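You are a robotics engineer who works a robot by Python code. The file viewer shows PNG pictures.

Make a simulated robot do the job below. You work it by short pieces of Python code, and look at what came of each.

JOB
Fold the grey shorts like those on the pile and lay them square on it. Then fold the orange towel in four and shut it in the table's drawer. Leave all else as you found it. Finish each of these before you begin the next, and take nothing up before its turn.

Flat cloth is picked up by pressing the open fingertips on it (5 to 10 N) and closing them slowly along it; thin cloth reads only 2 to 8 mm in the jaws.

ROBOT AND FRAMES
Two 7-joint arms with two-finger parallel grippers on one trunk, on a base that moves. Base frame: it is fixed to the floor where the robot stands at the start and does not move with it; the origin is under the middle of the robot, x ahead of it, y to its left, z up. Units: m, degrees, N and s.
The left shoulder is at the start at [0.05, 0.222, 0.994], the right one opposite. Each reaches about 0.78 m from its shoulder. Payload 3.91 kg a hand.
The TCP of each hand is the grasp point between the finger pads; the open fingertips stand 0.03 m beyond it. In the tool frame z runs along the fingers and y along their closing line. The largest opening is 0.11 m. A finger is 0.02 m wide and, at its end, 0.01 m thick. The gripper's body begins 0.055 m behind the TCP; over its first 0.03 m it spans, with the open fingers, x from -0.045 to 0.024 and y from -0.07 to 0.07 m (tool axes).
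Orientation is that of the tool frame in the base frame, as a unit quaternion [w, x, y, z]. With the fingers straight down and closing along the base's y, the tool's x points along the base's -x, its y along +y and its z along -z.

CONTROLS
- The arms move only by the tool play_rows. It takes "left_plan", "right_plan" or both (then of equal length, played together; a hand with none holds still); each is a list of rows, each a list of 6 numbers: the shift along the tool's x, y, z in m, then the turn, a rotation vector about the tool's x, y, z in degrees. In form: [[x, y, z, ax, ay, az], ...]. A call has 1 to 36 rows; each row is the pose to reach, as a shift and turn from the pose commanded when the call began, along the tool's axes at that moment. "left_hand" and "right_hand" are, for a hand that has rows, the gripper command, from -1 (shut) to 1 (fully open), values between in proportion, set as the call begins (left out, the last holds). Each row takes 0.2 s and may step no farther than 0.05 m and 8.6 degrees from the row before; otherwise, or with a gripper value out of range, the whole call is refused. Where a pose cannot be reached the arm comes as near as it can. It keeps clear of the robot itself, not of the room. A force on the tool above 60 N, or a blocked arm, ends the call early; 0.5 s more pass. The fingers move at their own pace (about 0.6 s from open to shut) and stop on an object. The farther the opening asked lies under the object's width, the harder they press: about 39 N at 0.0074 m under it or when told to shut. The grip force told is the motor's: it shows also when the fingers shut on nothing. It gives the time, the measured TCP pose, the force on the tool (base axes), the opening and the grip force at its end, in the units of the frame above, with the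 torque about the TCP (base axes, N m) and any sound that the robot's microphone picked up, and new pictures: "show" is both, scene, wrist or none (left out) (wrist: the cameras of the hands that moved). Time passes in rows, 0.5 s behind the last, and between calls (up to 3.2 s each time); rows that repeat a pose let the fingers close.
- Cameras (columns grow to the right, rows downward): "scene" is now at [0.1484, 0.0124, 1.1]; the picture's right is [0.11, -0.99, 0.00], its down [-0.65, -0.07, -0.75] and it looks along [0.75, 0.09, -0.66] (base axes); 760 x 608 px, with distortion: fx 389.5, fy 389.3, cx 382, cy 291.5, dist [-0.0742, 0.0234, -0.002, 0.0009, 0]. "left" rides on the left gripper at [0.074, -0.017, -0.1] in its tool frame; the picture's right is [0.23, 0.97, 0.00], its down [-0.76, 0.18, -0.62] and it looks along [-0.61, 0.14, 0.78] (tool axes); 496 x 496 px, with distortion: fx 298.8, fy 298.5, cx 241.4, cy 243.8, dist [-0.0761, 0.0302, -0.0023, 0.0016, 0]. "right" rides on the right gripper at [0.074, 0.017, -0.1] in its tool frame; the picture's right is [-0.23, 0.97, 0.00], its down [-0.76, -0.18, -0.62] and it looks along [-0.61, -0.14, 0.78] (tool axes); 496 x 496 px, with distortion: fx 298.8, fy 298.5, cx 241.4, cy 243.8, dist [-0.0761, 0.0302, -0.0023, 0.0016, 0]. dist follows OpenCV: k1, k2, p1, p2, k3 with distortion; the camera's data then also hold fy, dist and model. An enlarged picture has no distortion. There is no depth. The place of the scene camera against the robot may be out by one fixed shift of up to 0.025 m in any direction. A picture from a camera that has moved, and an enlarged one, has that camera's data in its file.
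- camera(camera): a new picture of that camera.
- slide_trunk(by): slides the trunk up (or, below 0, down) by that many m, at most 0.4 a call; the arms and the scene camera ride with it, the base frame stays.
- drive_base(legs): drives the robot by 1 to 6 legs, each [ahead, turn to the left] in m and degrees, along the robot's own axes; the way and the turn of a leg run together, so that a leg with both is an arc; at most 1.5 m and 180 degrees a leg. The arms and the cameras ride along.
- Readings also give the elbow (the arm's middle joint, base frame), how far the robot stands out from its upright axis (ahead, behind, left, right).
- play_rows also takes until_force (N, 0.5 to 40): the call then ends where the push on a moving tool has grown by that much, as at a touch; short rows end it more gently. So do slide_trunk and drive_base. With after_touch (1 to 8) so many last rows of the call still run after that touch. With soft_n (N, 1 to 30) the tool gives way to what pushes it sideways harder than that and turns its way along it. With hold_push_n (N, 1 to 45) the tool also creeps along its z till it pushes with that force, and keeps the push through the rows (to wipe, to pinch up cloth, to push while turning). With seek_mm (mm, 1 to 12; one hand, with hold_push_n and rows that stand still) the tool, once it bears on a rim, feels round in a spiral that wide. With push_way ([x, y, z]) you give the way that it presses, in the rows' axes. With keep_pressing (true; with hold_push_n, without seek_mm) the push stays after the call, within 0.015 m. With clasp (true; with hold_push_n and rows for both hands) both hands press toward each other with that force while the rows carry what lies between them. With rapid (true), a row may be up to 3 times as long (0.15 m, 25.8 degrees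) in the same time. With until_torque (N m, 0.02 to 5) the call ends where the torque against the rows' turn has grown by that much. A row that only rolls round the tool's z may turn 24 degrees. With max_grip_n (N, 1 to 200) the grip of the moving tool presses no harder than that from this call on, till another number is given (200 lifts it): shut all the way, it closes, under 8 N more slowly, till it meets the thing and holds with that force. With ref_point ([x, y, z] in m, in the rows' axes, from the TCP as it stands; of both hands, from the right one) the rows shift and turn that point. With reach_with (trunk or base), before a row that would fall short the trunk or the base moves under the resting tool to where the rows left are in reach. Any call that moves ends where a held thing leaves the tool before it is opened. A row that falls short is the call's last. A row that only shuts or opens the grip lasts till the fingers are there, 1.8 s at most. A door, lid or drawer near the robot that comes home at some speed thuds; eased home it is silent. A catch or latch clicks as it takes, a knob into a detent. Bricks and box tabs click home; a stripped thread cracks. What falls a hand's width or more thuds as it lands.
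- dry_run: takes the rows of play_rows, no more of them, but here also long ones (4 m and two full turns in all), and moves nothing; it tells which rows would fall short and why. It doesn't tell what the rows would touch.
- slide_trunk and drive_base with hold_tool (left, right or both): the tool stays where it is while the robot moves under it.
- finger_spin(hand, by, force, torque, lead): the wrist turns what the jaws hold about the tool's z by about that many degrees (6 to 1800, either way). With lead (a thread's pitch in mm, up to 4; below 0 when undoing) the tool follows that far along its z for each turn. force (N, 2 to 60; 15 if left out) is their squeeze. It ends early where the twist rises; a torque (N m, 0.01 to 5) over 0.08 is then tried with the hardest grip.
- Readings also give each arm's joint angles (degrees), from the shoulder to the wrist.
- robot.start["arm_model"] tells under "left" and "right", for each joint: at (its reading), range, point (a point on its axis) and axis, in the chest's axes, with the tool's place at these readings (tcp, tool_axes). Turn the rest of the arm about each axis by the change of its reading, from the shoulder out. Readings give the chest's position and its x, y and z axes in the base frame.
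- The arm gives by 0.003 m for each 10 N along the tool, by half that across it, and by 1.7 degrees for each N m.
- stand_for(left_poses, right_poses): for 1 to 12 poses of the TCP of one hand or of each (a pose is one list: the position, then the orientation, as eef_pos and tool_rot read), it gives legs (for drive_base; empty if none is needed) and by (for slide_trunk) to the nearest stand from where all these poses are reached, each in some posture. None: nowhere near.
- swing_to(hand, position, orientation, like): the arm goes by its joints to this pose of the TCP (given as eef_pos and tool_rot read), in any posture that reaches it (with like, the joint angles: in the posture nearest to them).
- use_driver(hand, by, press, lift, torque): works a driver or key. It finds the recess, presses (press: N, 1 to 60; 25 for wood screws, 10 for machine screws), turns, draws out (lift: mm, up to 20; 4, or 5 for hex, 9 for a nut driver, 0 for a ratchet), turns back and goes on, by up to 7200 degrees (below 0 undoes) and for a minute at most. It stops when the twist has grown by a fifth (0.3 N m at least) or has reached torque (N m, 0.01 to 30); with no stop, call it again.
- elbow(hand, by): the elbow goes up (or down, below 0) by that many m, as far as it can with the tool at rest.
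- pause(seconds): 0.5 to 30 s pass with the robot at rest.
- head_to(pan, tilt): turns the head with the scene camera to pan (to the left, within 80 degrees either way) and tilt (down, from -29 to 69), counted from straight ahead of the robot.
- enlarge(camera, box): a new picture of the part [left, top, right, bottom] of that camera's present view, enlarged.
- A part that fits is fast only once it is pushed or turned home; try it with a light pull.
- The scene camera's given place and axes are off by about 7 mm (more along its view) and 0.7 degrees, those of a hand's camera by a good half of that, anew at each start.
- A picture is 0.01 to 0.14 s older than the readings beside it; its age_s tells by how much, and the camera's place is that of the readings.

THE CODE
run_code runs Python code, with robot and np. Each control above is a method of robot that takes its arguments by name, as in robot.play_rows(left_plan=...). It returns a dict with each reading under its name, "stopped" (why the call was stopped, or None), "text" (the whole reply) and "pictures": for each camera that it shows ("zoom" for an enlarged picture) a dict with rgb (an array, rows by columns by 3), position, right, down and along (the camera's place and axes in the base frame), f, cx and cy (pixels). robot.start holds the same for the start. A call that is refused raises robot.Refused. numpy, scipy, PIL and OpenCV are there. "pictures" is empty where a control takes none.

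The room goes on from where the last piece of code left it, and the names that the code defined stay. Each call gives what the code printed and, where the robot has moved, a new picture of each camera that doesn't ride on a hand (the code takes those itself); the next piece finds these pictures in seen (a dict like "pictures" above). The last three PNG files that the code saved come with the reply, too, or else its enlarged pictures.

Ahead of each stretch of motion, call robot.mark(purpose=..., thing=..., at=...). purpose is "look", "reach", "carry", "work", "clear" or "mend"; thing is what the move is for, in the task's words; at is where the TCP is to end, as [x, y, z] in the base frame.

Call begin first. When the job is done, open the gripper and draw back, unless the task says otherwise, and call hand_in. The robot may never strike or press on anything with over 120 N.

Request:
begin()

```text
The code runs in /workdir/runs/start0.
clock: 0.0
left_eef_pos: [0.3145, 0.134, 0.9522]
left_tool_rot: [0.0, -0.001, 1.0, 0.0]
left_ft_force: [0.0, 0.0, 0.0]
left_wrist_torque: [0.0, 0.0, 0.0]
left_gripper_width: 0.11
left_grip_force: 0.0
left_joint angles: [115.3, 43.5, -85.5, 122.7, 117.5, -97.9, 82.0]
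left_elbow: [0.257, 0.413, 1.093]
right_eef_pos: [0.375, -0.1497, 0.8635]
right_tool_rot: [0.0, 0.001, 1.0, 0.0]
right_ft_force: [0.0, 0.0, 0.0]
right_wrist_torque: [0.0, 0.0, 0.0]
right_gripper_width: 0.11
right_grip_force: 0.1
right_joint angles: [99.1, 44.9, -88.5, 117.4, -80.6, 94.0, -107.0]
right_elbow: [0.272, -0.418, 1.03]
trunk travel left (down, up): [-0.236, 0.247]
robot x, y, heading: [-0.0041, -0.003, 0.0]
stands out: [0.42, 0.29, 0.47, 0.48]
chest position: [-0.0, 0.0, 0.9938]
chest axes: [[1.0, 0.0, 0.0], [0.0, 1.0, 0.0], [0.0, 0.0, 1.0]]
head pan, tilt: [6.5, 41.2]
at 0 s; pictures: scene
```

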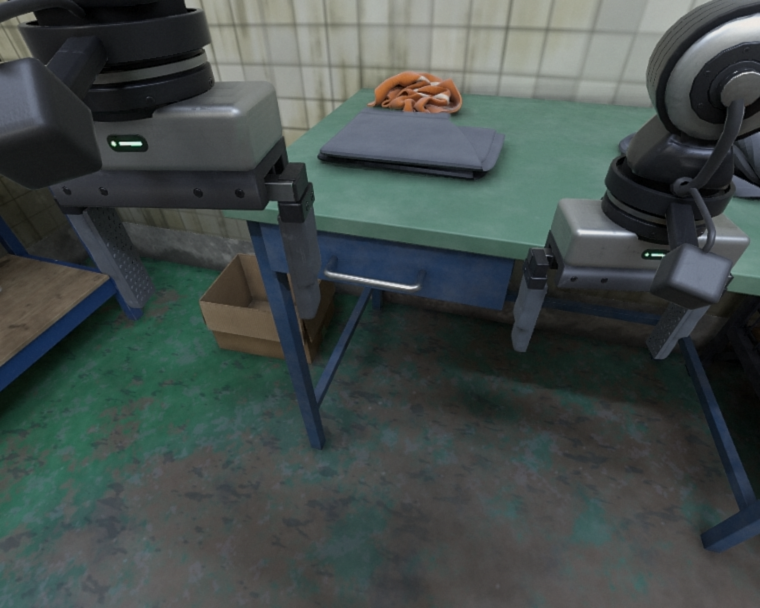

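```python
import cv2, json
from PIL import Image
print(robot.start.keys())
print(robot.start['text'] if 'text' in robot.start else '')
print(robot.start['arm_model'])
def save(p,name): Image.fromarray(np.asarray(p['rgb']).astype(np.uint8)).save(name)
for c in ['left','right']:
    r=robot.camera(camera=c)
    p=r['pictures'][c]; print({k:v for k,v in p.items() if k!='rgb'}); save(p,c+'.png')
r=robot.enlarge(camera='scene',box=[300,50,540,210])
p=r['pictures']['zoom']; print({k:v for k,v in p.items() if k!='rgb'}); save(p,'z.png')
```

```text
dict_keys(['stopped', 'text', 'clock', 'left_eef_pos', 'left_tool_rot', 'left_ft_force', 'left_wrist_torque', 'left_gripper_width', 'left_grip_force', 'left_joint angles', 'left_elbow', 'right_eef_pos', 'right_tool_rot', 'right_ft_force', 'right_wrist_torque', 'right_gripper_width', 'right_grip_force', 'right_joint angles', 'right_elbow', 'trunk travel left (down, up)', 'robot x, y, heading', 'stands out', 'chest position', 'chest axes', 'head pan, tilt', 'pictures', 'arm_model'])
clock: 0.0
left_eef_pos: [0.3145, 0.134, 0.9522]
left_tool_rot: [0.0, -0.001, 1.0, 0.0]
left_ft_force: [0.0, 0.0, 0.0]
left_wrist_torque: [0.0, 0.0, 0.0]
left_gripper_width: 0.11
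left_grip_force: 0.0
left_joint angles: [115.3, 43.5, -85.5, 122.7, 117.5, -97.9, 82.0]
left_elbow: [0.257, 0.413, 1.093]
right_eef_pos: [0.375, -0.1497, 0.8635]
right_tool_rot: [0.0, 0.001, 1.0, 0.0]
right_ft_force: [0.0, 0.0, 0.0]
right_wrist_torque: [0.0, 0.0, 0.0]
right_gripper_width: 0.11
right_grip_force: 0.1
right_joint angles: [99.1, 44.9, -88.5, 117.4, -80.6, 94.0, -107.0]
right_elbow: [0.272, -0.418, 1.03]
trunk travel left (down, up): [-0.236, 0.247]
robot x, y, heading: [-0.0041, -0.003, 0.0]
stands out: [0.42, 0.29, 0.47, 0.48]
chest position: [-0.0, 0.0, 0.9938]
chest axes: [[1.0, 0.0, 0.0], [0.0, 1.0, 0.0], [0.0, 0.0, 1.0]]
head pan, tilt: [6.5, 41.2]
{'left': {'at': [115.28, 43.5, -85.53, 122.74, 117.46, -97.95, 82.03], 'range': [[-66.0, 170.0], [-23.0, 147.0], [-147.0, 147.0], [2.0, 144.0], [-164.0, 164.0], [-115.0, 115.0], [-172.0, 172.0]], 'point': [[0.05, 0.1578, 0.0], [0.05, 0.2222, 0.0], [0.1086, 0.2837, 0.0277], [0.2569, 0.4126, 0.0994], [0.2872, 0.326, 0.1213], [0.3144, 0.134, 0.1484], [0.3144, 0.134, 0.0934]], 'axis': [[0.0, -1.0, 0.0], [-0.427, 0.0, 0.9043], [-0.6559, -0.6884, -0.3097], [0.4742, -0.0565, -0.8786], [-0.1392, 0.9806, -0.1383], [-0.9901, -0.1406, -0.0004], [-0.0004, 0.0, 1.0]], 'slides': [False, False, False, False, False, False, False], 'tcp': [0.3145, 0.134, -0.0416], 'tool_axes': [[-1.0, -0.002, -0.0004], [-0.002, 1.0, 0.0], [0.0004, 0.0, -1.0]]}, 'right': {'at': [99.13, 44.94, -88.51, 117.42, -80.56, 94.04, -107.04], 'range': [[-66.0, 170.0], [-23.0, 147.0], [-147.0, 147.0], [2.0, 144.0], [-164.0, 164.0], [-115.0, 115.0], [-172.0, 172.0]], 'point': [[0.05, -0.1578, 0.0], [0.05, -0.2222, 0.0], [0.1124, -0.2853, 0.01], [0.2719, -0.4183, 0.0362], [0.3177, -0.3365, 0.0459], [0.3751, -0.1497, 0.0597], [0.3751, -0.1497, 0.0047]], 'axis':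 [[0.0, -1.0, 0.0], [0.1586, 0.0, -0.9873], [0.6989, -0.7063, 0.1123], [-0.1767, -0.0184, 0.9841], [0.2934, 0.9534, 0.0705], [-0.9558, 0.2941, 0.0005], [-0.0005, 0.0003, -1.0]], 'slides': [False, False, False, False, False, False, False], 'tcp': [0.375, -0.1497, -0.1303], 'tool_axes': [[-1.0, 0.0011, 0.0005], [0.0011, 1.0, 0.0003], [-0.0005, 0.0003, -1.0]]}}
{'position': array([0.2404, 0.1171, 1.0534]), 'right': array([-2.305e-01,  9.731e-01,  8.000e-04]), 'down': array([0.7611, 0.1797, 0.6232]), 'along': array([ 0.6063,  0.1443, -0.782 ]), 'f': 298.8, 'cx': 241.4, 'cy': 243.8, 'fy': 298.5, 'dist': array([-0.0761,  0.0302, -0.0023,  0.0016,  0.    ]), 'model': 'radial', 'age_s': 0.111}
{'position': array([ 0.3011, -0.1335,  0.9634]), 'right': array([2.270e-01, 9.739e-01, 8.000e-04]), 'down': array([ 0.7621, -0.1782,  0.6224]), 'along': array([ 0.6063, -0.1407, -0.7827]), 'f': 298.8, 'cx': 241.4, 'cy': 243.8, 'fy': 298.5, 'dist': array([-0.0761,  0.0302, -0.0023,  0.0016,  0.    ]), 'model': 'radial', 'age_s': 0.11}
{'position': array([0.1484, 0.0124, 1.1   ]), 'right': array([ 0.1138, -0.9935,  0.    ]), 'down': array([-0.6542, -0.0749, -0.7526]), 'along': array([ 0.7477,  0.0856, -0.6585]), 'f': 1196.4, 'cx': 259.2, 'cy': 811.4, 'age_s': 0.093}
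at 0 s; pictures: left.png, right.png, z.png
```

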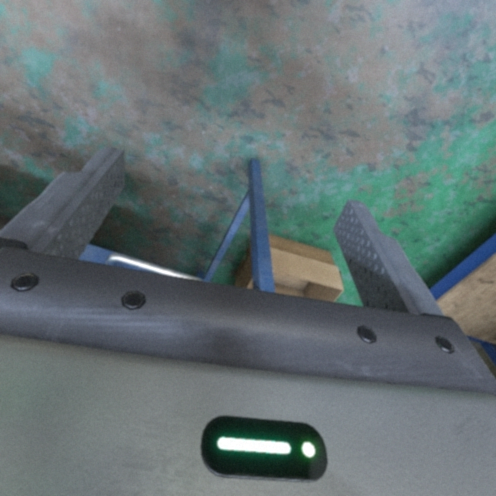

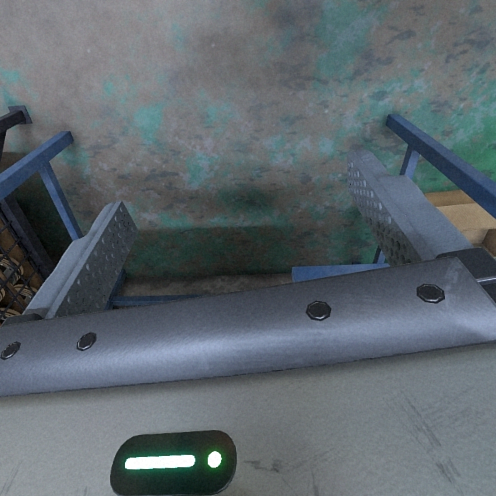

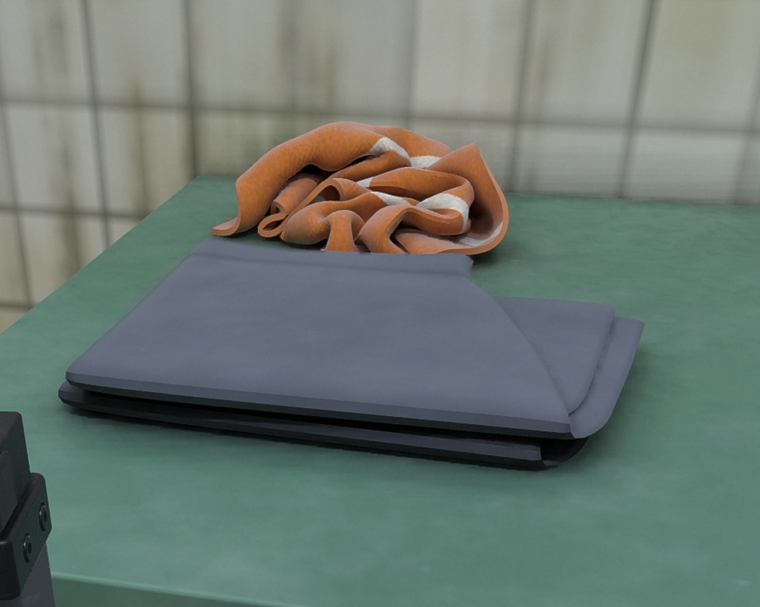

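```python
P0=robot.start['pictures']['scene']
robot.mark(purpose='look',thing='grey shorts',at=[0.375,-0.15,1.09])
r=robot.slide_trunk(by=0.23); print(r['text'])
r=robot.head_to(pan=-20,tilt=42); print(r['text'])
```

```text
clock: 3.4
left_eef_pos: [0.3144, 0.134, 1.1816]
left_tool_rot: [0.0, -0.001, 1.0, 0.0]
left_ft_force: [-0.7, 0.8, 0.2]
left_wrist_torque: [0.06, -0.12, 0.32]
left_gripper_width: 0.11
left_grip_force: 0.0
left_joint angles: [115.4, 43.5, -85.7, 122.8, 117.5, -97.8, 82.0]
left_elbow: [0.257, 0.413, 1.323]
right_eef_pos: [0.3752, -0.1499, 1.0928]
right_tool_rot: [0.0, 0.001, 1.0, 0.0]
right_ft_force: [-1.1, 0.8, -1.0]
right_wrist_torque: [-0.08, -0.25, 0.11]
right_gripper_width: 0.11
right_grip_force: 0.0
right_joint angles: [99.0, 45.0, -88.5, 117.4, -80.6, 94.0, -107.1]
right_elbow: [0.272, -0.418, 1.259]
trunk travel left (down, up): [-0.466, 0.017]
robot x, y, heading: [-0.0041, -0.003, 0.0]
stands out: [0.42, 0.29, 0.47, 0.48]
chest position: [-0.0, -0.0, 1.2235]
chest axes: [[1.0, 0.0, 0.0], [0.0, 1.0, 0.0], [0.0, 0.0, 1.0]]
head pan, tilt: [6.5, 41.2]
clock: 4.7
left_eef_pos: [0.3144, 0.1339, 1.1821]
left_tool_rot: [0.0, -0.001, 1.0, 0.0]
left_ft_force: [-0.7, 0.7, 0.2]
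left_wrist_torque: [0.08, -0.12, 0.32]
left_gripper_width: 0.11
left_grip_force: 0.0
left_joint angles: [115.4, 43.5, -85.6, 122.7, 117.5, -97.9, 82.0]
left_elbow: [0.257, 0.413, 1.323]
right_eef_pos: [0.3753, -0.1498, 1.0933]
right_tool_rot: [0.0, 0.001, 1.0, 0.0]
right_ft_force: [-1.2, 0.8, -1.0]
right_wrist_torque: [-0.09, -0.27, 0.12]
right_gripper_width: 0.11
right_grip_force: 0.1
right_joint angles: [99.1, 44.9, -88.5, 117.4, -80.6, 94.1, -107.1]
right_elbow: [0.272, -0.418, 1.26]
trunk travel left (down, up): [-0.466, 0.017]
robot x, y, heading: [-0.0041, -0.003, 0.0]
stands out: [0.42, 0.29, 0.47, 0.48]
chest position: [-0.0, -0.0, 1.2235]
chest axes: [[1.0, 0.0, 0.0], [0.0, 1.0, 0.0], [0.0, 0.0, 1.0]]
head pan, tilt: [-20.0, 42.0]
at 5 s; pictures: scene
```

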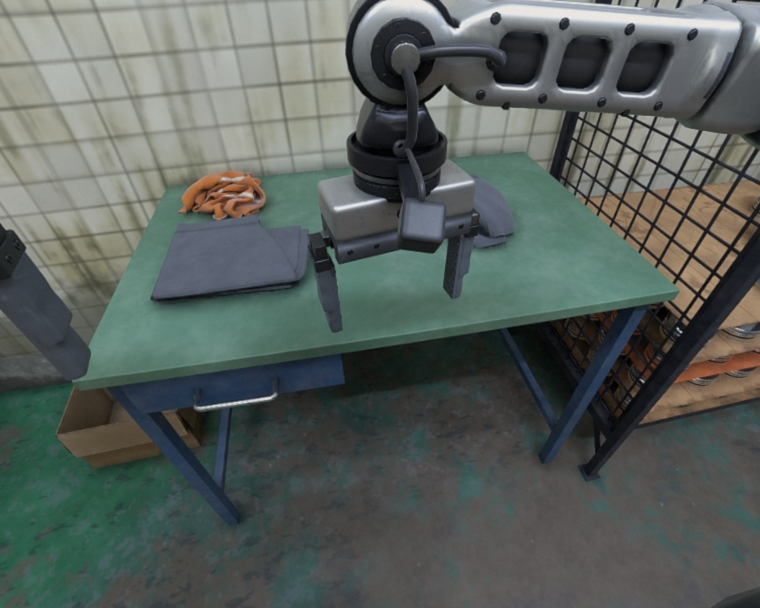

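```python
from scipy.spatial.transform import Rotation as Rot
np.set_printoptions(precision=4,suppress=True,linewidth=160)
def Kof(p): return np.array([[p['f'],0,p['cx']],[0,p.get('fy',p['f']),p['cy']],[0,0,1.]])
def Dof(p): return np.array(p.get('dist',np.zeros(5)),float)
def Rof(p): return np.array([p['right'],p['down'],p['along']],float)
def ray(p,uv):
    uv=np.array(uv,float).reshape(-1,1,2)
    n=cv2.undistortPointsIter(uv,Kof(p),Dof(p),None,None,(3,50,1e-9)).reshape(-1,2)
    d=np.c_[n,np.ones(len(n))]@Rof(p)
    return d/np.linalg.norm(d,axis=1)[:,None]
def onz(p,uv,z):
    d=ray(p,uv); o=np.array(p['position'])
    q=o+d*((z-o[2])/d[:,2])[:,None]
    return q if len(q)>1 else q[0]
def proj(p,X):
    X=np.array(X,float).reshape(-1,3)
    c=(X-np.array(p['position']))@Rof(p).T
    uv,_=cv2.projectPoints(c,np.zeros(3),np.zeros(3),Kof(p),Dof(p))
    return uv.reshape(-1,2)
def tri(*obs):
    A=np.zeros((3,3));b=np.zeros(3)
    for p,uv in obs:
        d=ray(p,uv)[0];M=np.eye(3)-np.outer(d,d);A+=M;b+=M@np.array(p['position'])
    X=np.linalg.solve(A,b)
    return X,[np.round(proj(p,X)[0]-uv,1) for p,uv in obs]
P1=seen['scene']
print({k:v for k,v in P1.items() if k!='rgb'})
print('farleft',tri((P0,(362,90)),(P1,(166,187))))
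print('pile nl',tri((P0,(319,157)),(P1,(151,297))))
print('handle l',tri((P0,(326,274)),(P1,(196,409))))
print('handle r',tri((P0,(418,289)),(P1,(276,397))))
print('drawer br',tri((P0,(503,309)),(P1,(344,383))))
print('leg',tri((P0,(317,448)),(P1,(235,524))))
r=robot.enlarge(camera='scene',box=[130,150,330,310]); Z1=r['pictures']['zoom']; save(Z1,'z1.png')
r=robot.enlarge(camera='scene',box=[40,310,360,470]); Z2=r['pictures']['zoom']; save(Z2,'z2.png')
r=robot.enlarge(camera='scene',box=[400,140,560,270]); Z3=r['pictures']['zoom']; save(Z3,'z3.png')
```

```text
{'position': array([ 0.1417, -0.037 ,  1.3281]), 'right': array([-0.3416, -0.9399,  0.    ]), 'down': array([-0.6293,  0.2287, -0.7427]), 'along': array([ 0.6981, -0.2537, -0.6696]), 'f': 389.5, 'cx': 382.0, 'cy': 291.5, 'fy': 389.3, 'dist': array([-0.0742,  0.0234, -0.002 ,  0.0009,  0.    ]), 'model': 'radial', 'age_s': 0.112}
farleft (array([1.3027, 0.2011, 0.8208]), [array([-0.1, -0. ]), array([0.1, 0. ])])
pile nl (array([0.7938, 0.1973, 0.8328]), [array([-0.,  0.]), array([ 0., -0.])])
handle l (array([0.5687, 0.1402, 0.7549]), [array([0.3, 0.1]), array([-0.3,  0. ])])
handle r (array([0.5453, 0.0084, 0.7593]), [array([0.7, 0.3]), array([-0.6, -0. ])])
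drawer br (array([ 0.5615, -0.1136,  0.7198]), [array([0.5, 0.3]), array([-0.4, -0.1])])
leg (array([0.6011, 0.2312, 0.1512]), [array([0.3, 0.1]), array([-0.3,  0. ])])
at 5 s; pictures: z1.png, z2.png, z3.png
```

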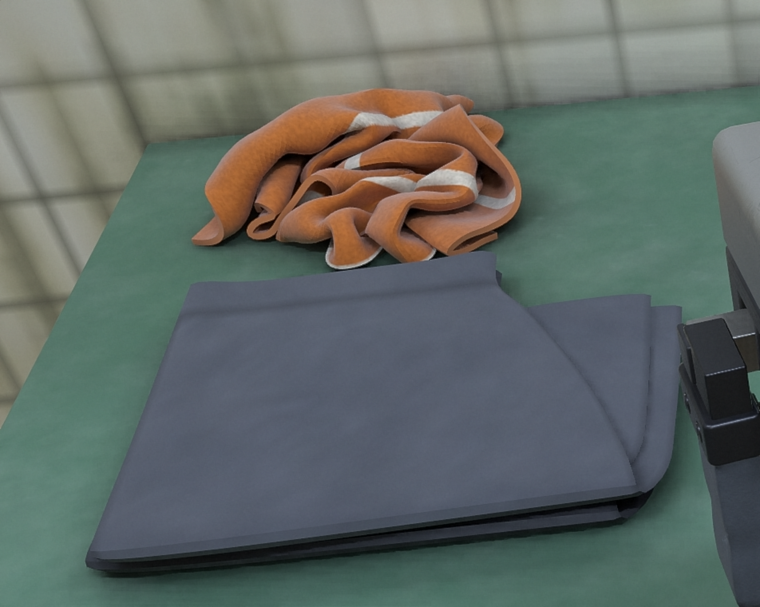

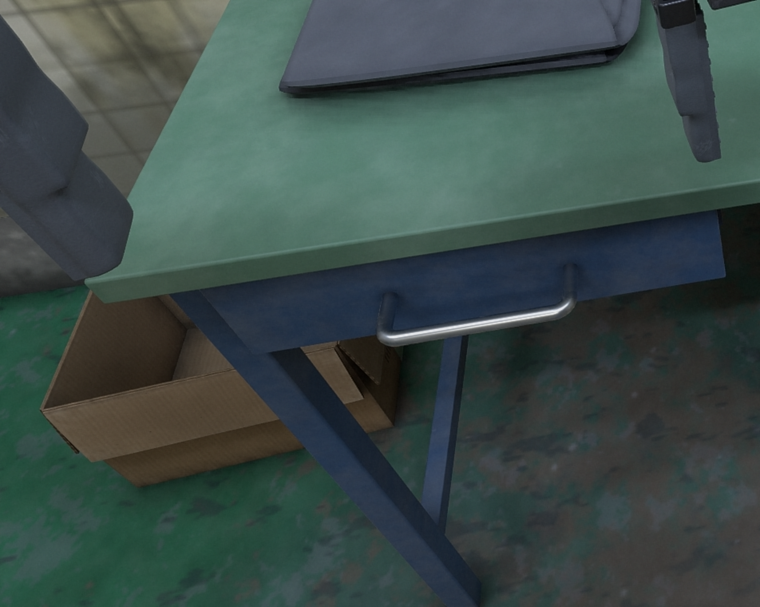

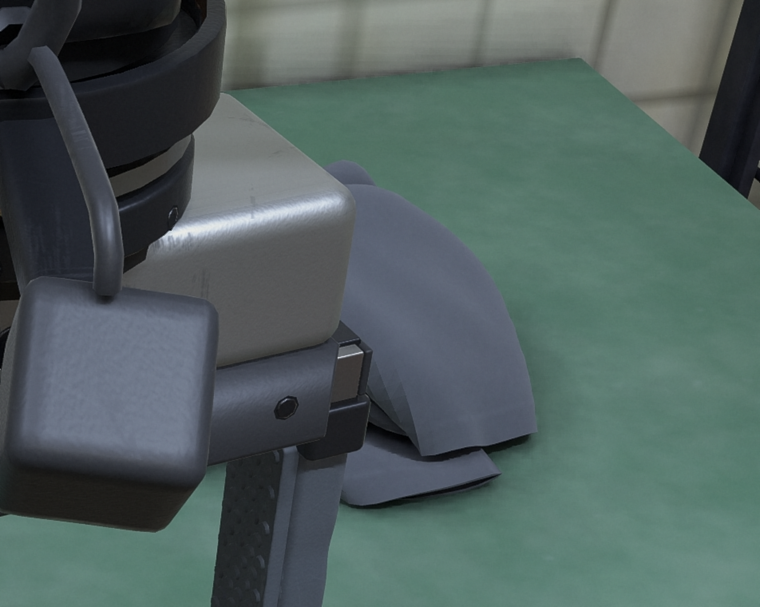

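```python
ZT=0.818
for n,uv in dict(fl=(166,187),nl=(74,382),nr=(678,291),fr=(527,153)).items(): print(n,onz(P1,uv,ZT))
print('pile')
for n,uv in dict(nl=(87,560),fl=(192,284),fr=(495,252),nr=(637,490),leg1=(650,294),leg2=(682,307),crotch=(530,307)).items(): print(n,onz(Z1,uv,ZT+0.022))
print('towel',onz(Z1,[(193,243),(345,268),(498,240),(520,200)],ZT))
print('shorts',onz(Z3,[(536,433),(500,474),(350,503),(345,162)],ZT+0.005))
def topview(p,z,x0,x1,y0,y1,s=800,grid=0.05,name=None):
    # picture: up = +x, left = +y
    H=int((x1-x0)*s);W=int((y1-y0)*s)
    xs=x1-(np.arange(H)+.5)/s; ys=y1-(np.arange(W)+.5)/s
    X,Y=np.meshgrid(xs,ys,indexing='ij')
    uv=proj(p,np.c_[X.ravel(),Y.ravel(),np.full(X.size,z)]).astype(np.float32)
    im=cv2.remap(np.asarray(p['rgb']).astype(np.uint8),uv[:,0].reshape(H,W),uv[:,1].reshape(H,W),cv2.INTER_CUBIC)
    if grid:
        ov=im.copy()
        for x in np.arange(np.ceil(x0/grid)*grid,x1,grid):
            v=int((x1-x)*s); cv2.line(ov,(0,v),(W,v),(255,255,0),1)
        for y in np.arange(np.ceil(y0/grid)*grid,y1,grid):
            u=int((y1-y)*s); cv2.line(ov,(u,0),(u,H),(255,255,0),1)
        im=cv2.addWeighted(im,0.8,ov,0.2,0)
        for x in np.arange(np.ceil(x0/grid)*grid,x1,grid):
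            v=int((x1-x)*s); cv2.putText(im,'%.2f'%x,(2,v-2),0,0.4,(255,255,255),1)
        for y in np.arange(np.ceil(y0/grid)*grid,y1,grid):
            u=int((y1-y)*s); cv2.putText(im,'%.2f'%y,(u-14,12),0,0.33,(255,255,255),1)
    if name: Image.fromarray(im).save(name)
    return im
_=topview(P1,ZT,0.3,1.4,-1.15,0.4,s=700,grid=0.1,name='t.png')
```

```text
fl [1.3092 0.2028 0.818 ]
nl [0.6371 0.3111 0.818 ]
nr [ 0.4686 -0.7941  0.818 ]
fr [ 1.1535 -0.9162  0.818 ]
pile
nl [0.7805 0.1941 0.84  ]
fl [1.0409 0.1526 0.84  ]
fr [ 1.0147 -0.0346  0.84  ]
nr [ 0.7401 -0.0773  0.84  ]
leg1 [ 0.9289 -0.1211  0.84  ]
leg2 [ 0.9071 -0.1371  0.84  ]
crotch [ 0.9397 -0.0475  0.84  ]
towel [[ 1.1384  0.1622  0.818 ]
 [ 1.0676  0.0639  0.818 ]
 [ 1.0698 -0.0384  0.818 ]
 [ 1.1221 -0.0602  0.818 ]]
shorts [[ 0.7566 -0.5937  0.823 ]
 [ 0.7315 -0.5555  0.823 ]
 [ 0.7353 -0.473   0.823 ]
 [ 1.066  -0.6608  0.823 ]]
at 5 s; pictures: t.png
```

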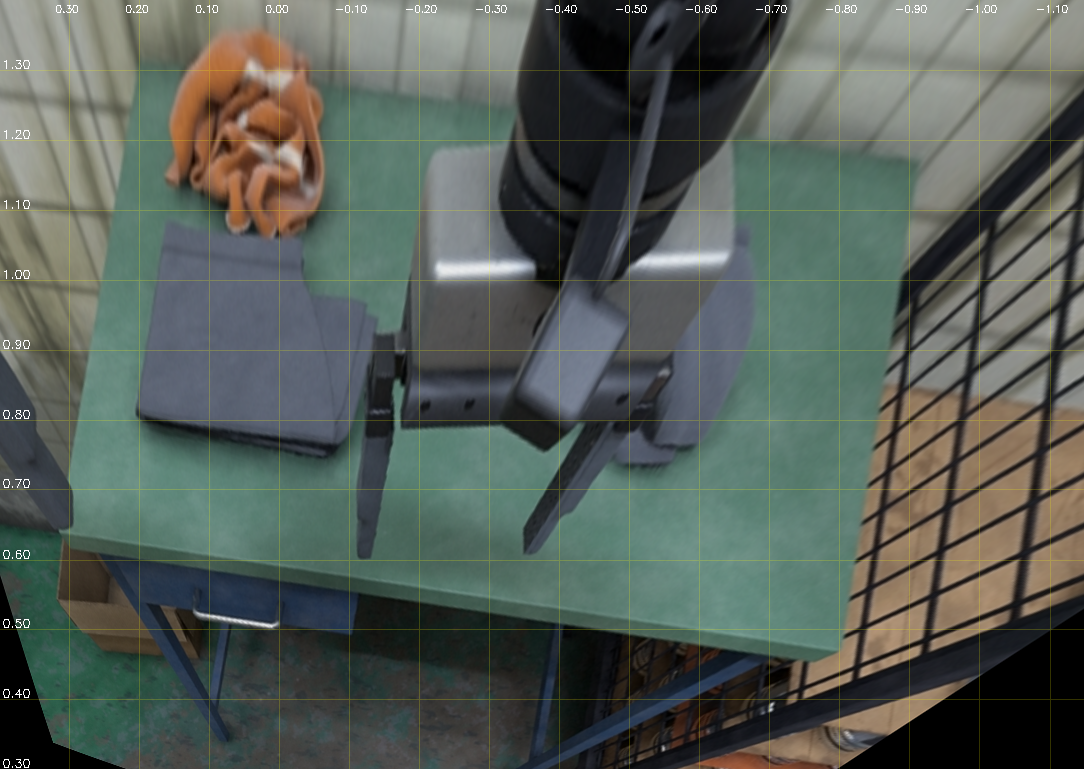

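```python
print('post',onz(P1,(590,473),0),'legs',onz(P1,(546,461),0),onz(P1,(235,524),0))
r=robot.head_to(pan=-20,tilt=69); P2=r['pictures']['scene']; print({k:v for k,v in P2.items() if k!='rgb'})
```

```text
post [ 0.4062 -0.8918  0.    ] legs [ 0.4977 -0.7755  0.    ] [0.6601 0.2647 0.    ]
{'position': array([ 0.1038, -0.0232,  1.2863]), 'right': array([-0.3417, -0.9398,  0.    ]), 'down': array([-0.8762,  0.3185, -0.3617]), 'along': array([ 0.34  , -0.1236, -0.9323]), 'f': 389.5, 'cx': 382.0, 'cy': 291.5, 'fy': 389.3, 'dist': array([-0.0742,  0.0234, -0.002 ,  0.0009,  0.    ]), 'model': 'radial', 'age_s': 0.124}
at 6 s; pictures: scene
```

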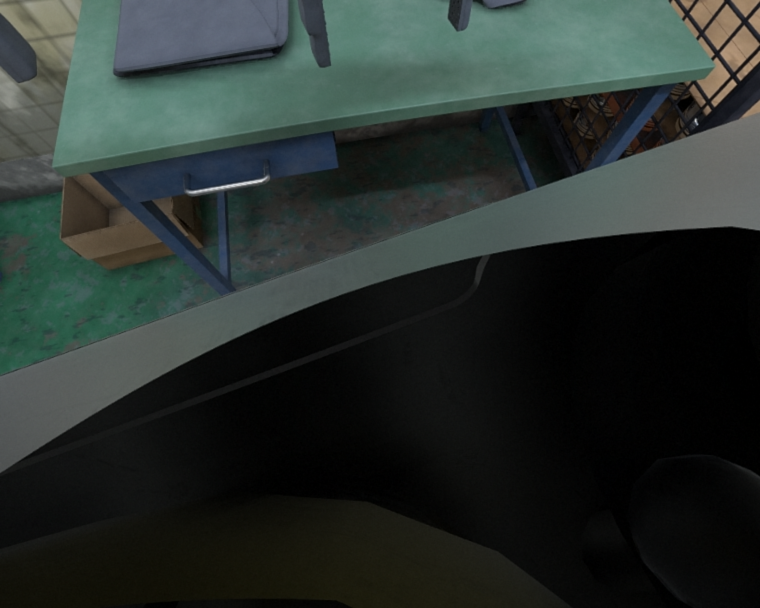

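```python
from scipy.spatial.transform import Slerp
from scipy.interpolate import PchipInterpolator
S=dict(r)
def upd(r):
    global S
    for k,v in r.items():
        if k not in('pictures','text'): S[k]=v
    return r
def q2R(q): return Rot.from_quat([q[1],q[2],q[3],q[0]])
def R2q(R): x,y,z,w=R.as_quat(); return [float(w),float(x),float(y),float(z)]
def pose(h): return np.array(S[h+'_eef_pos'],float),q2R(S[h+'_tool_rot'])
DOWN=Rot.from_matrix(np.diag([-1.,1,-1]))
def ori(yaw=0,tilt=0,tdir=None):
    # yaw about world z; fingers lean by tilt toward the horizontal direction tdir (deg, default = yaw)
    if tdir is None: tdir=yaw
    a=np.radians(tdir); ax=np.array([np.sin(a),-np.cos(a),0])
    return Rot.from_rotvec(ax*np.radians(tilt))*Rot.from_euler('z',yaw,degrees=True)*DOWN
def torows(p0,R0,ps):
    return [[float(x) for x in np.r_[R0.inv().apply(p-p0),(R0.inv()*R).as_rotvec(degrees=True)]] for p,R in ps]
def dense(wps,M=400):
    # smooth curve through waypoints [(p,R)...]; returns positions, rotations, cost length
    P=np.array([w[0] for w in wps],float); Rs=Rot.concatenate([w[1] for w in wps])
    d=[max(np.linalg.norm(P[i+1]-P[i]),(Rs[i].inv()*Rs[i+1]).magnitude()*0.05/np.radians(8.6),1e-4) for i in range(len(P)-1)]
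    t=np.r_[0,np.cumsum(d)]; tt=np.linspace(0,t[-1],M)
    PP=PchipInterpolator(t,P)(tt) if len(P)>2 else P[0]+np.outer(tt/t[-1],P[1]-P[0])
    return PP,Slerp(t,Rs)(np.clip(tt,0,t[-1]))
def ease(n):
    w=np.ones(n)
    if n>=5: w[0]=.5;w[-1]=.35;w[-2]=.75
    elif n>=3: w[0]=.7;w[-1]=.6
    return np.cumsum(w)/w.sum()
def sample(PP,RR,n=None,step=0.04,astep=7.0):
    c=np.maximum(np.linalg.norm(np.diff(PP,axis=0),axis=1)/step,np.degrees((RR[:-1].inv()*RR[1:]).magnitude())/astep)+1e-9
    s=np.r_[0,np.cumsum(c)]
    if n is None:
        n=max(1,int(np.ceil(s[-1])))
        while np.max(np.diff(np.r_[0,ease(n)]))*s[-1]>1.0: n+=1
        return n
    f=np.interp(ease(n)*s[-1],s,np.arange(len(s)))
    out=[];sl=Slerp(np.arange(len(s)),RR)
    for x in f:
        out.append((np.array([np.interp(x,np.arange(len(s)),PP[:,k]) for k in range(3)]),sl([min(x,len(s)-1)])[0]))
    return out
def plan(L=None,R=None,step=0.04,astep=7.0,n=None,hold=0):
    D={}
    for h,w in(('left',L),('right',R)):
        if w is not None: D[h]=dense([pose(h)]+[(np.array(p,float),q) for p,q in w])
    if n is None: n=max(sample(*D[h],step=step,astep=astep) for h in D)
    out={}
    for h in D:
        ps=sample(*D[h],n=n,step=step,astep=astep); ps+= [ps[-1]]*hold
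        out[h+'_plan']=torows(*pose(h),ps)
    return out
def brief(r,hs=('left','right')):
    print('t',r.get('clock'),'stopped',r.get('stopped'))
    for h in hs:
        if h+'_eef_pos' in r: print(' ',h,'pos',r[h+'_eef_pos'],'F',r[h+'_ft_force'],'w',r[h+'_gripper_width'],'g',r[h+'_grip_force'],'elb',r[h+'_elbow'],'q',r[h+'_joint angles'])
    known=('clock','left_','right_','trunk','robot x','stands','chest','head pan')
    for l in r['text'].split('\n'):
        if l and not l.startswith(known): print('  >>',l)
def go(L=None,R=None,step=0.04,astep=7.0,n=None,hold=0,**kw):
    r=upd(robot.play_rows(**plan(L,R,step,astep,n,hold),**kw)); brief(r,[h for h,w in(('left',L),('right',R)) if w is not None]); return r
def dry(L=None,R=None,**kw):
    r=robot.dry_run(**plan(L,R,**kw)); print(r['text']); return r
print(S.keys())
_=dry(L=[([0.28,0.33,1.10],ori(0))],R=[([0.28,-0.34,1.08],ori(0))])
```

```text
dict_keys(['stopped', 'text', 'clock', 'left_eef_pos', 'left_tool_rot', 'left_ft_force', 'left_wrist_torque', 'left_gripper_width', 'left_grip_force', 'left_joint angles', 'left_elbow', 'right_eef_pos', 'right_tool_rot', 'right_ft_force', 'right_wrist_torque', 'right_gripper_width', 'right_grip_force', 'right_joint angles', 'right_elbow', 'trunk travel left (down, up)', 'robot x, y, heading', 'stands out', 'chest position', 'chest axes', 'head pan, tilt', 'pictures'])
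every row is in reach
at 6 s; pictures: scene
```

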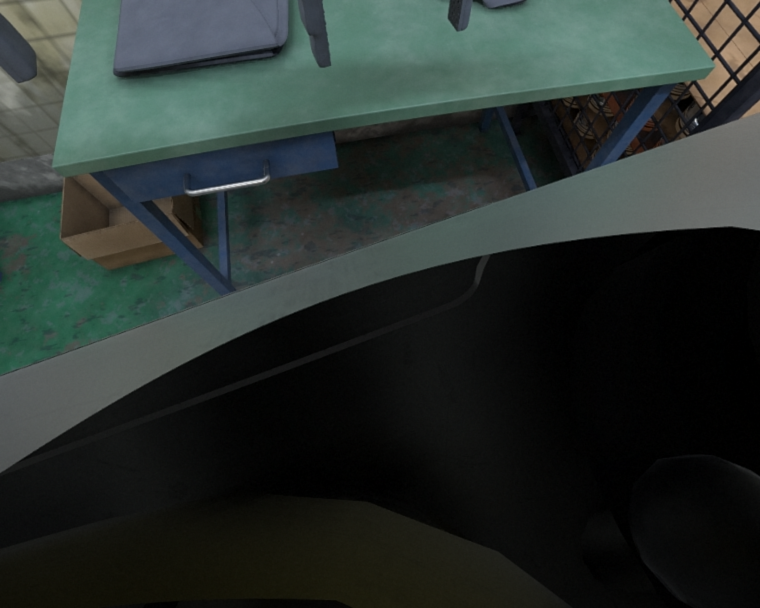

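```python
robot.mark(purpose='look',thing='grey shorts',at=[0.27,-0.32,1.0])
r=go(L=[([0.27,0.30,1.02],ori(0))],R=[([0.27,-0.32,1.0],ori(0))])
print(S['stands out'])
r=upd(robot.head_to(pan=-24,tilt=42)); P3=r['pictures']['scene']
r=robot.enlarge(camera='scene',box=[320,150,520,280]); Z4=r['pictures']['zoom']; save(Z4,'z.png')
```

```text
t 8.0 stopped None
  left pos [0.2696, 0.3003, 1.02] F [-0.6, -1.1, 0.9] w 0.11 g 0.1 elb [0.081, 0.519, 1.223] q [94.2, 87.8, -97.8, 140.9, 87.3, -87.5, 53.3]
  right pos [0.2694, -0.3199, 1.0002] F [-0.2, 1.7, -0.4] w 0.11 g 0.0 elb [0.064, -0.52, 1.221] q [85.8, 91.2, -94.4, 139.0, -96.4, 84.3, -131.8]
  >> left joints allow a turn about the tool's z of: [220.0, -110.0]
  >> right joints allow a turn about the tool's z of: [300.0, -40.0]
[0.32, 0.29, 0.58, 0.58]
at 9 s; pictures: scene, z.png
```

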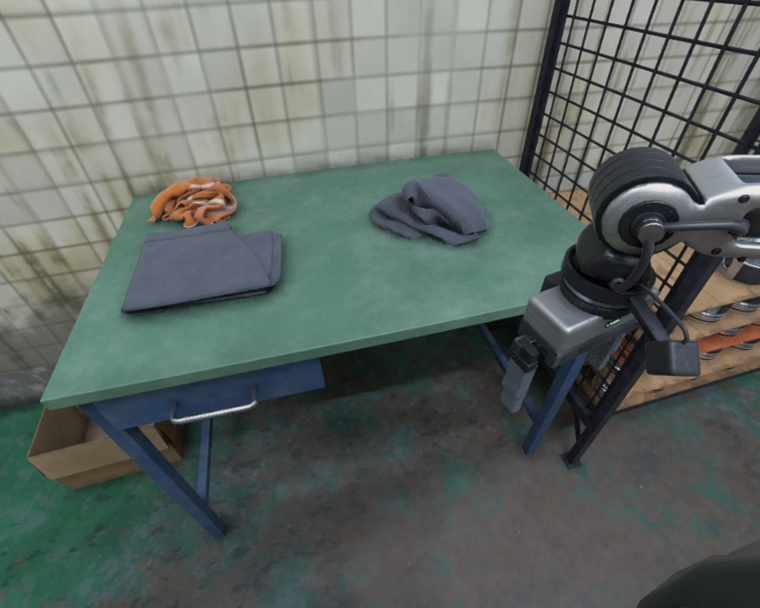

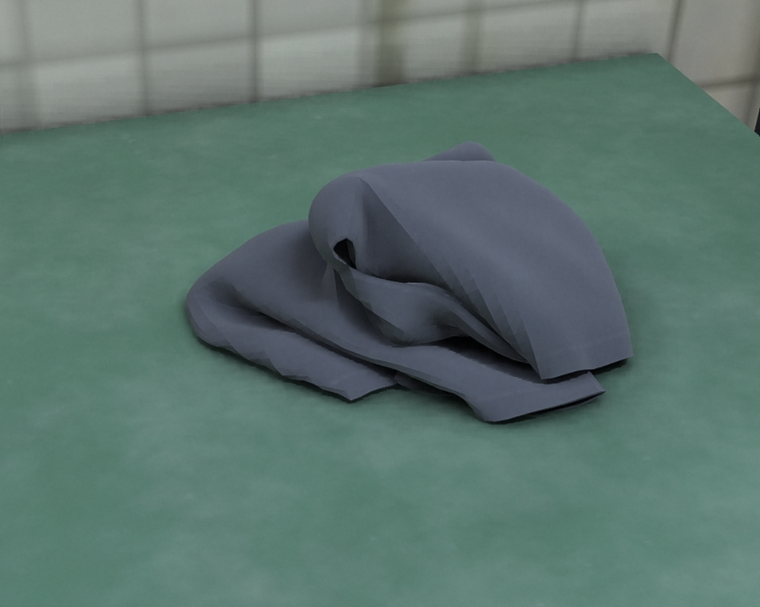

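```python
cs={n:onz(P3,uv,ZT) for n,uv in dict(fl=(134,196),nl=(41,401),fr=(494,149)).items()}
print(cs)
robot.mark(purpose='reach',thing='grey shorts',at=[0.27,-0.32,1.0])
r=upd(robot.elbow(hand='right',by=-0.16)); brief(r,['right']); print(S['stands out'])
```

```text
{'fl': array([1.3055, 0.2011, 0.818 ]), 'nl': array([0.6383, 0.3137, 0.818 ]), 'fr': array([ 1.1609, -0.9107,  0.818 ])}
t 11.2 stopped None
  right pos [0.2697, -0.3197, 1.0003] F [-0.2, 1.8, -0.4] w 0.11 g 0.0 elb [0.064, -0.52, 1.221] q [85.8, 91.0, -94.3, 139.0, -96.4, 84.4, -131.7]
  >> right hand out of reach, approached as far as the arm can: row 1
[0.32, 0.29, 0.58, 0.58]
at 11 s; pictures: scene
```

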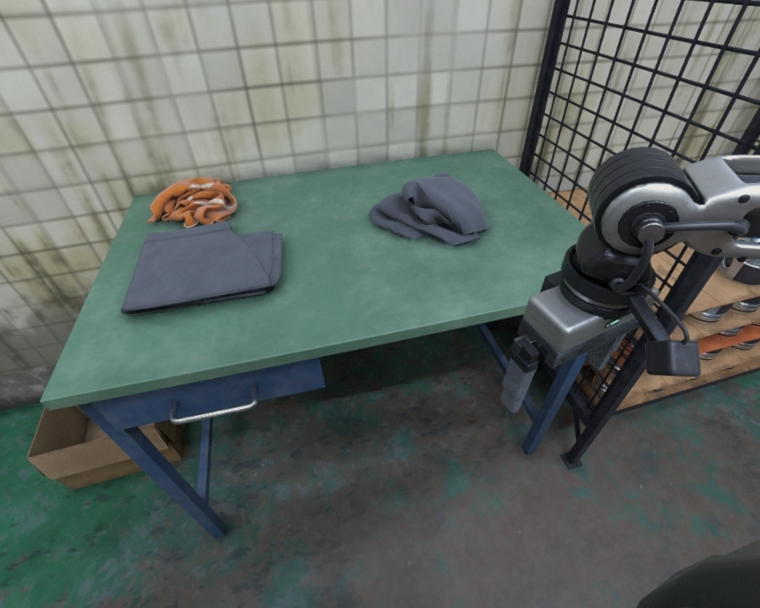

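```python
from scipy.optimize import fsolve
TH=-8.7; C=np.array([0.5535,-0.2405,0]); RT=Rot.from_euler('z',TH,degrees=True)
def W(u,v,z=0): return C+RT.apply([u,v,z])
def T(p): return RT.inv().apply(np.array(p,float)-C)
def fwd(legs,st=None):
    x,y,h=st if st is not None else S['robot x, y, heading']
    for d,a in legs:
        for i in range(200):
            h+=a/400; x+=d/200*np.cos(np.radians(h)); y+=d/200*np.sin(np.radians(h)); h+=a/400
    return np.array([x,y,h])
tg=W(-0.235,0.0)
f=lambda z:(fwd([[0.07,z[0]],[z[1],0],[0.07,TH-z[0]]])[:2]-tg[:2])
z=fsolve(f,[-36,0.26]); legs=[[0.07,float(z[0])],[float(z[1]),0],[0.07,float(TH-z[0])]]; print(legs,fwd(legs))
robot.mark(purpose='reach',thing='grey shorts',at=[float(x) for x in W(0.035,-0.32,1.0)])
r=upd(robot.drive_base(legs=legs)); brief(r); print(S['robot x, y, heading'],S['stands out'],T(np.r_[S['robot x, y, heading'][:2],0]))
r=upd(robot.head_to(pan=-8,tilt=48)); P4=r['pictures']['scene']; print({k:v for k,v in P4.items() if k!='rgb'})
```

```text
[[0.07, -37.77399832904294], [0.24876486001091533, 0], [0.07, 29.07399832904294]] [ 0.3212 -0.205  -8.7   ]
t 16.6 stopped None
  left pos [0.6407, 0.0525, 1.0198] F [-0.8, 0.5, -0.2] w 0.11 g 0.0 elb [0.489, 0.297, 1.223] q [94.0, 87.5, -97.7, 140.8, 87.3, -87.7, 53.5]
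  right pos [0.5453, -0.5602, 1.0002] F [-0.6, 1.9, -1.7] w 0.11 g 0.1 elb [0.312, -0.726, 1.221] q [85.6, 90.9, -94.2, 138.8, -96.3, 84.5, -131.7]
[0.3293, -0.1993, -9.0] [0.32, 0.29, 0.58, 0.58] [-0.2279  0.0068  0.    ]
{'position': array([ 0.4641, -0.2377,  1.3172]), 'right': array([-0.2884, -0.9575,  0.    ]), 'down': array([-0.7115,  0.2143, -0.6693]), 'along': array([ 0.6408, -0.193 , -0.743 ]), 'f': 389.5, 'cx': 382.0, 'cy': 291.5, 'fy': 389.3, 'dist': array([-0.0742,  0.0234, -0.002 ,  0.0009,  0.    ]), 'model': 'radial', 'age_s': 0.125}
at 18 s; pictures: scene
```

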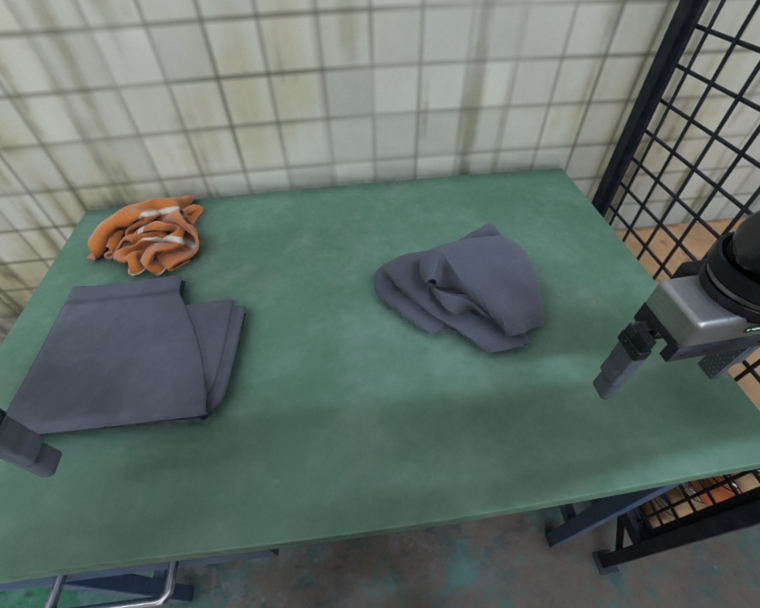

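```python
def zoom(box,name,cam='scene',gamma=None):
    p=robot.enlarge(camera=cam,box=box)['pictures']['zoom']
    im=np.asarray(p['rgb']).astype(np.float32)
    if gamma:
        lo,hi=np.percentile(im,1),np.percentile(im,99.5); im=np.clip((im-lo)/(hi-lo),0,1)**gamma*255
    Image.fromarray(im.astype(np.uint8)).save(name); return p
def ttop(p,z,u0=-0.05,u1=0.72,v0=-0.6,v1=0.6,s=900,grid=0.05,name='t.png',gain=1.0):
    H=int((u1-u0)*s);Wd=int((v1-v0)*s)
    us=u1-(np.arange(H)+.5)/s; vs=v1-(np.arange(Wd)+.5)/s
    U,V=np.meshgrid(us,vs,indexing='ij')
    X=C+RT.apply(np.c_[U.ravel(),V.ravel(),np.full(U.size,z)])
    uv=proj(p,X).astype(np.float32)
    im=cv2.remap(np.asarray(p['rgb']).astype(np.uint8),uv[:,0].reshape(H,Wd),uv[:,1].reshape(H,Wd),cv2.INTER_CUBIC)
    im=np.clip(im*gain,0,255).astype(np.uint8)
    ov=im.copy()
    gu=np.arange(np.ceil(u0/grid)*grid,u1,grid);gv=np.arange(np.ceil(v0/grid)*grid,v1,grid)
    for x in gu: cv2.line(ov,(0,int((u1-x)*s)),(Wd,int((u1-x)*s)),(255,255,0),1)
    for y in gv: cv2.line(ov,(int((v1-y)*s),0),(int((v1-y)*s),H),(255,255,0),1)
    im=cv2.addWeighted(im,0.85,ov,0.15,0)
    for x in gu: cv2.putText(im,'%.2f'%x,(2,int((u1-x)*s)-2),0,0.4,(255,255,255),1)
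    for y in gv: cv2.putText(im,'%.2f'%y,(int((v1-y)*s)-16,12),0,0.35,(255,255,255),1)
    Image.fromarray(im).save(name)
Z5=zoom([365,210,555,362],'z1.png',gamma=0.9)
Z6=zoom([0,240,260,448],'z2.png',gamma=0.9)
ttop(P4,ZT)
print(T(onz(P4,[(86,210),(562,168)],ZT)))
print(tri((P4,(86,210)),(P3,(134,196)),(P0,(362,90))), tri((P4,(562,168)),(P3,(494,149))))
```

```text
[[ 0.6902  0.5468  0.818 ]
 [ 0.7015 -0.5735  0.818 ]]
(array([1.331 , 0.2047, 0.8105]), [array([-1.2,  0.3]), array([ 0.2, -1.3]), array([0.3, 1.3])]) (array([ 1.1566, -0.9084,  0.8205]), [array([-0.5,  0.1]), array([ 0.4, -0.1])])
at 18 s; pictures: z1.png, z2.png, t.png
```

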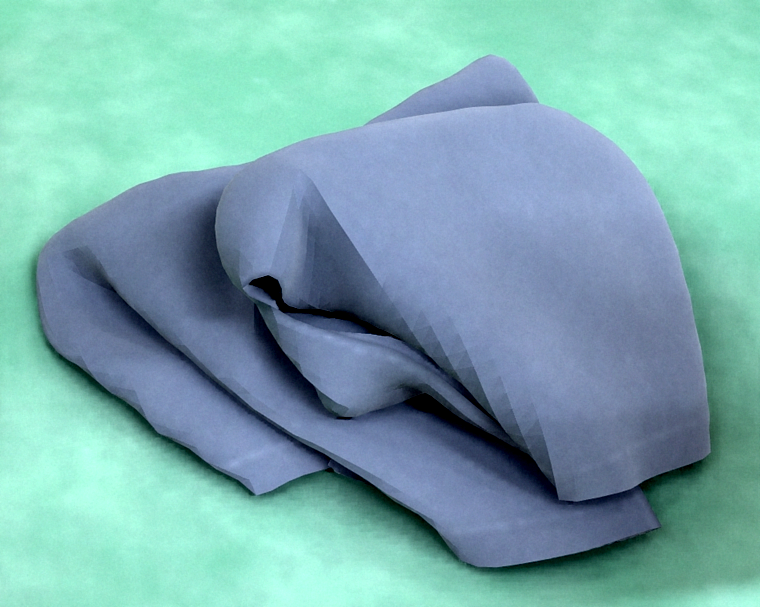

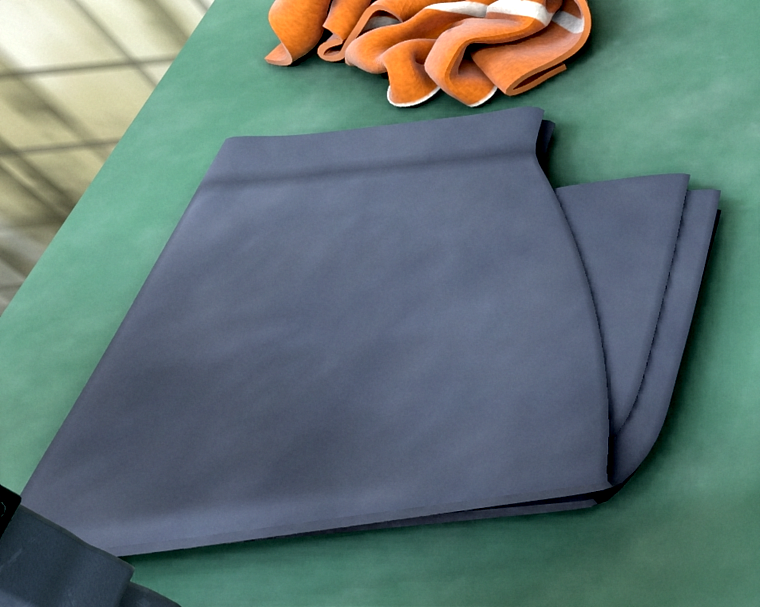

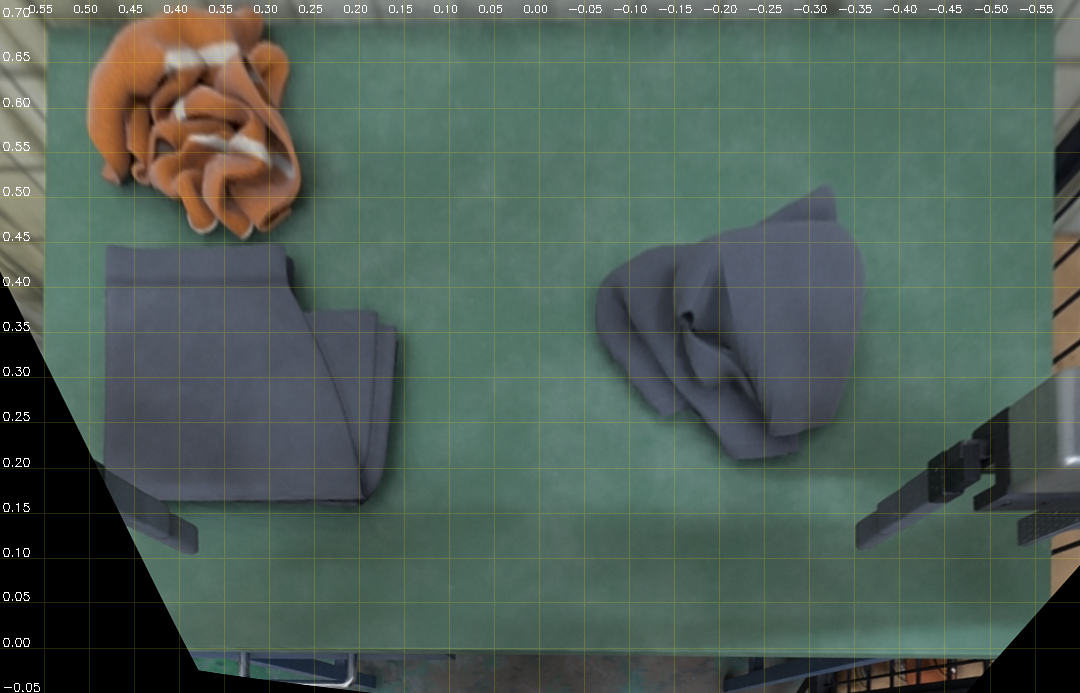

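```python
def zoomg(box,name,cam='scene',lo=None,hi=None):
    p=robot.enlarge(camera=cam,box=box)['pictures']['zoom']
    im=np.asarray(p['rgb']).astype(np.float32)
    m=im[...,2]>im[...,1]
    g=im.mean(2)
    if lo is None: lo,hi=np.percentile(g[m],2),np.percentile(g[m],99.8)
    im=np.clip((im-lo)/(hi-lo)*0.85,0,1)*255
    Image.fromarray(im.astype(np.uint8)).save(name); return p
Z7=zoomg([445,275,555,363],'z1.png')
Z8=zoomg([370,245,490,341],'z2.png')
Z9=zoomg([150,265,260,353],'z3.png')
```

```text
at 18 s; pictures: z1.png, z2.png, z3.png
```

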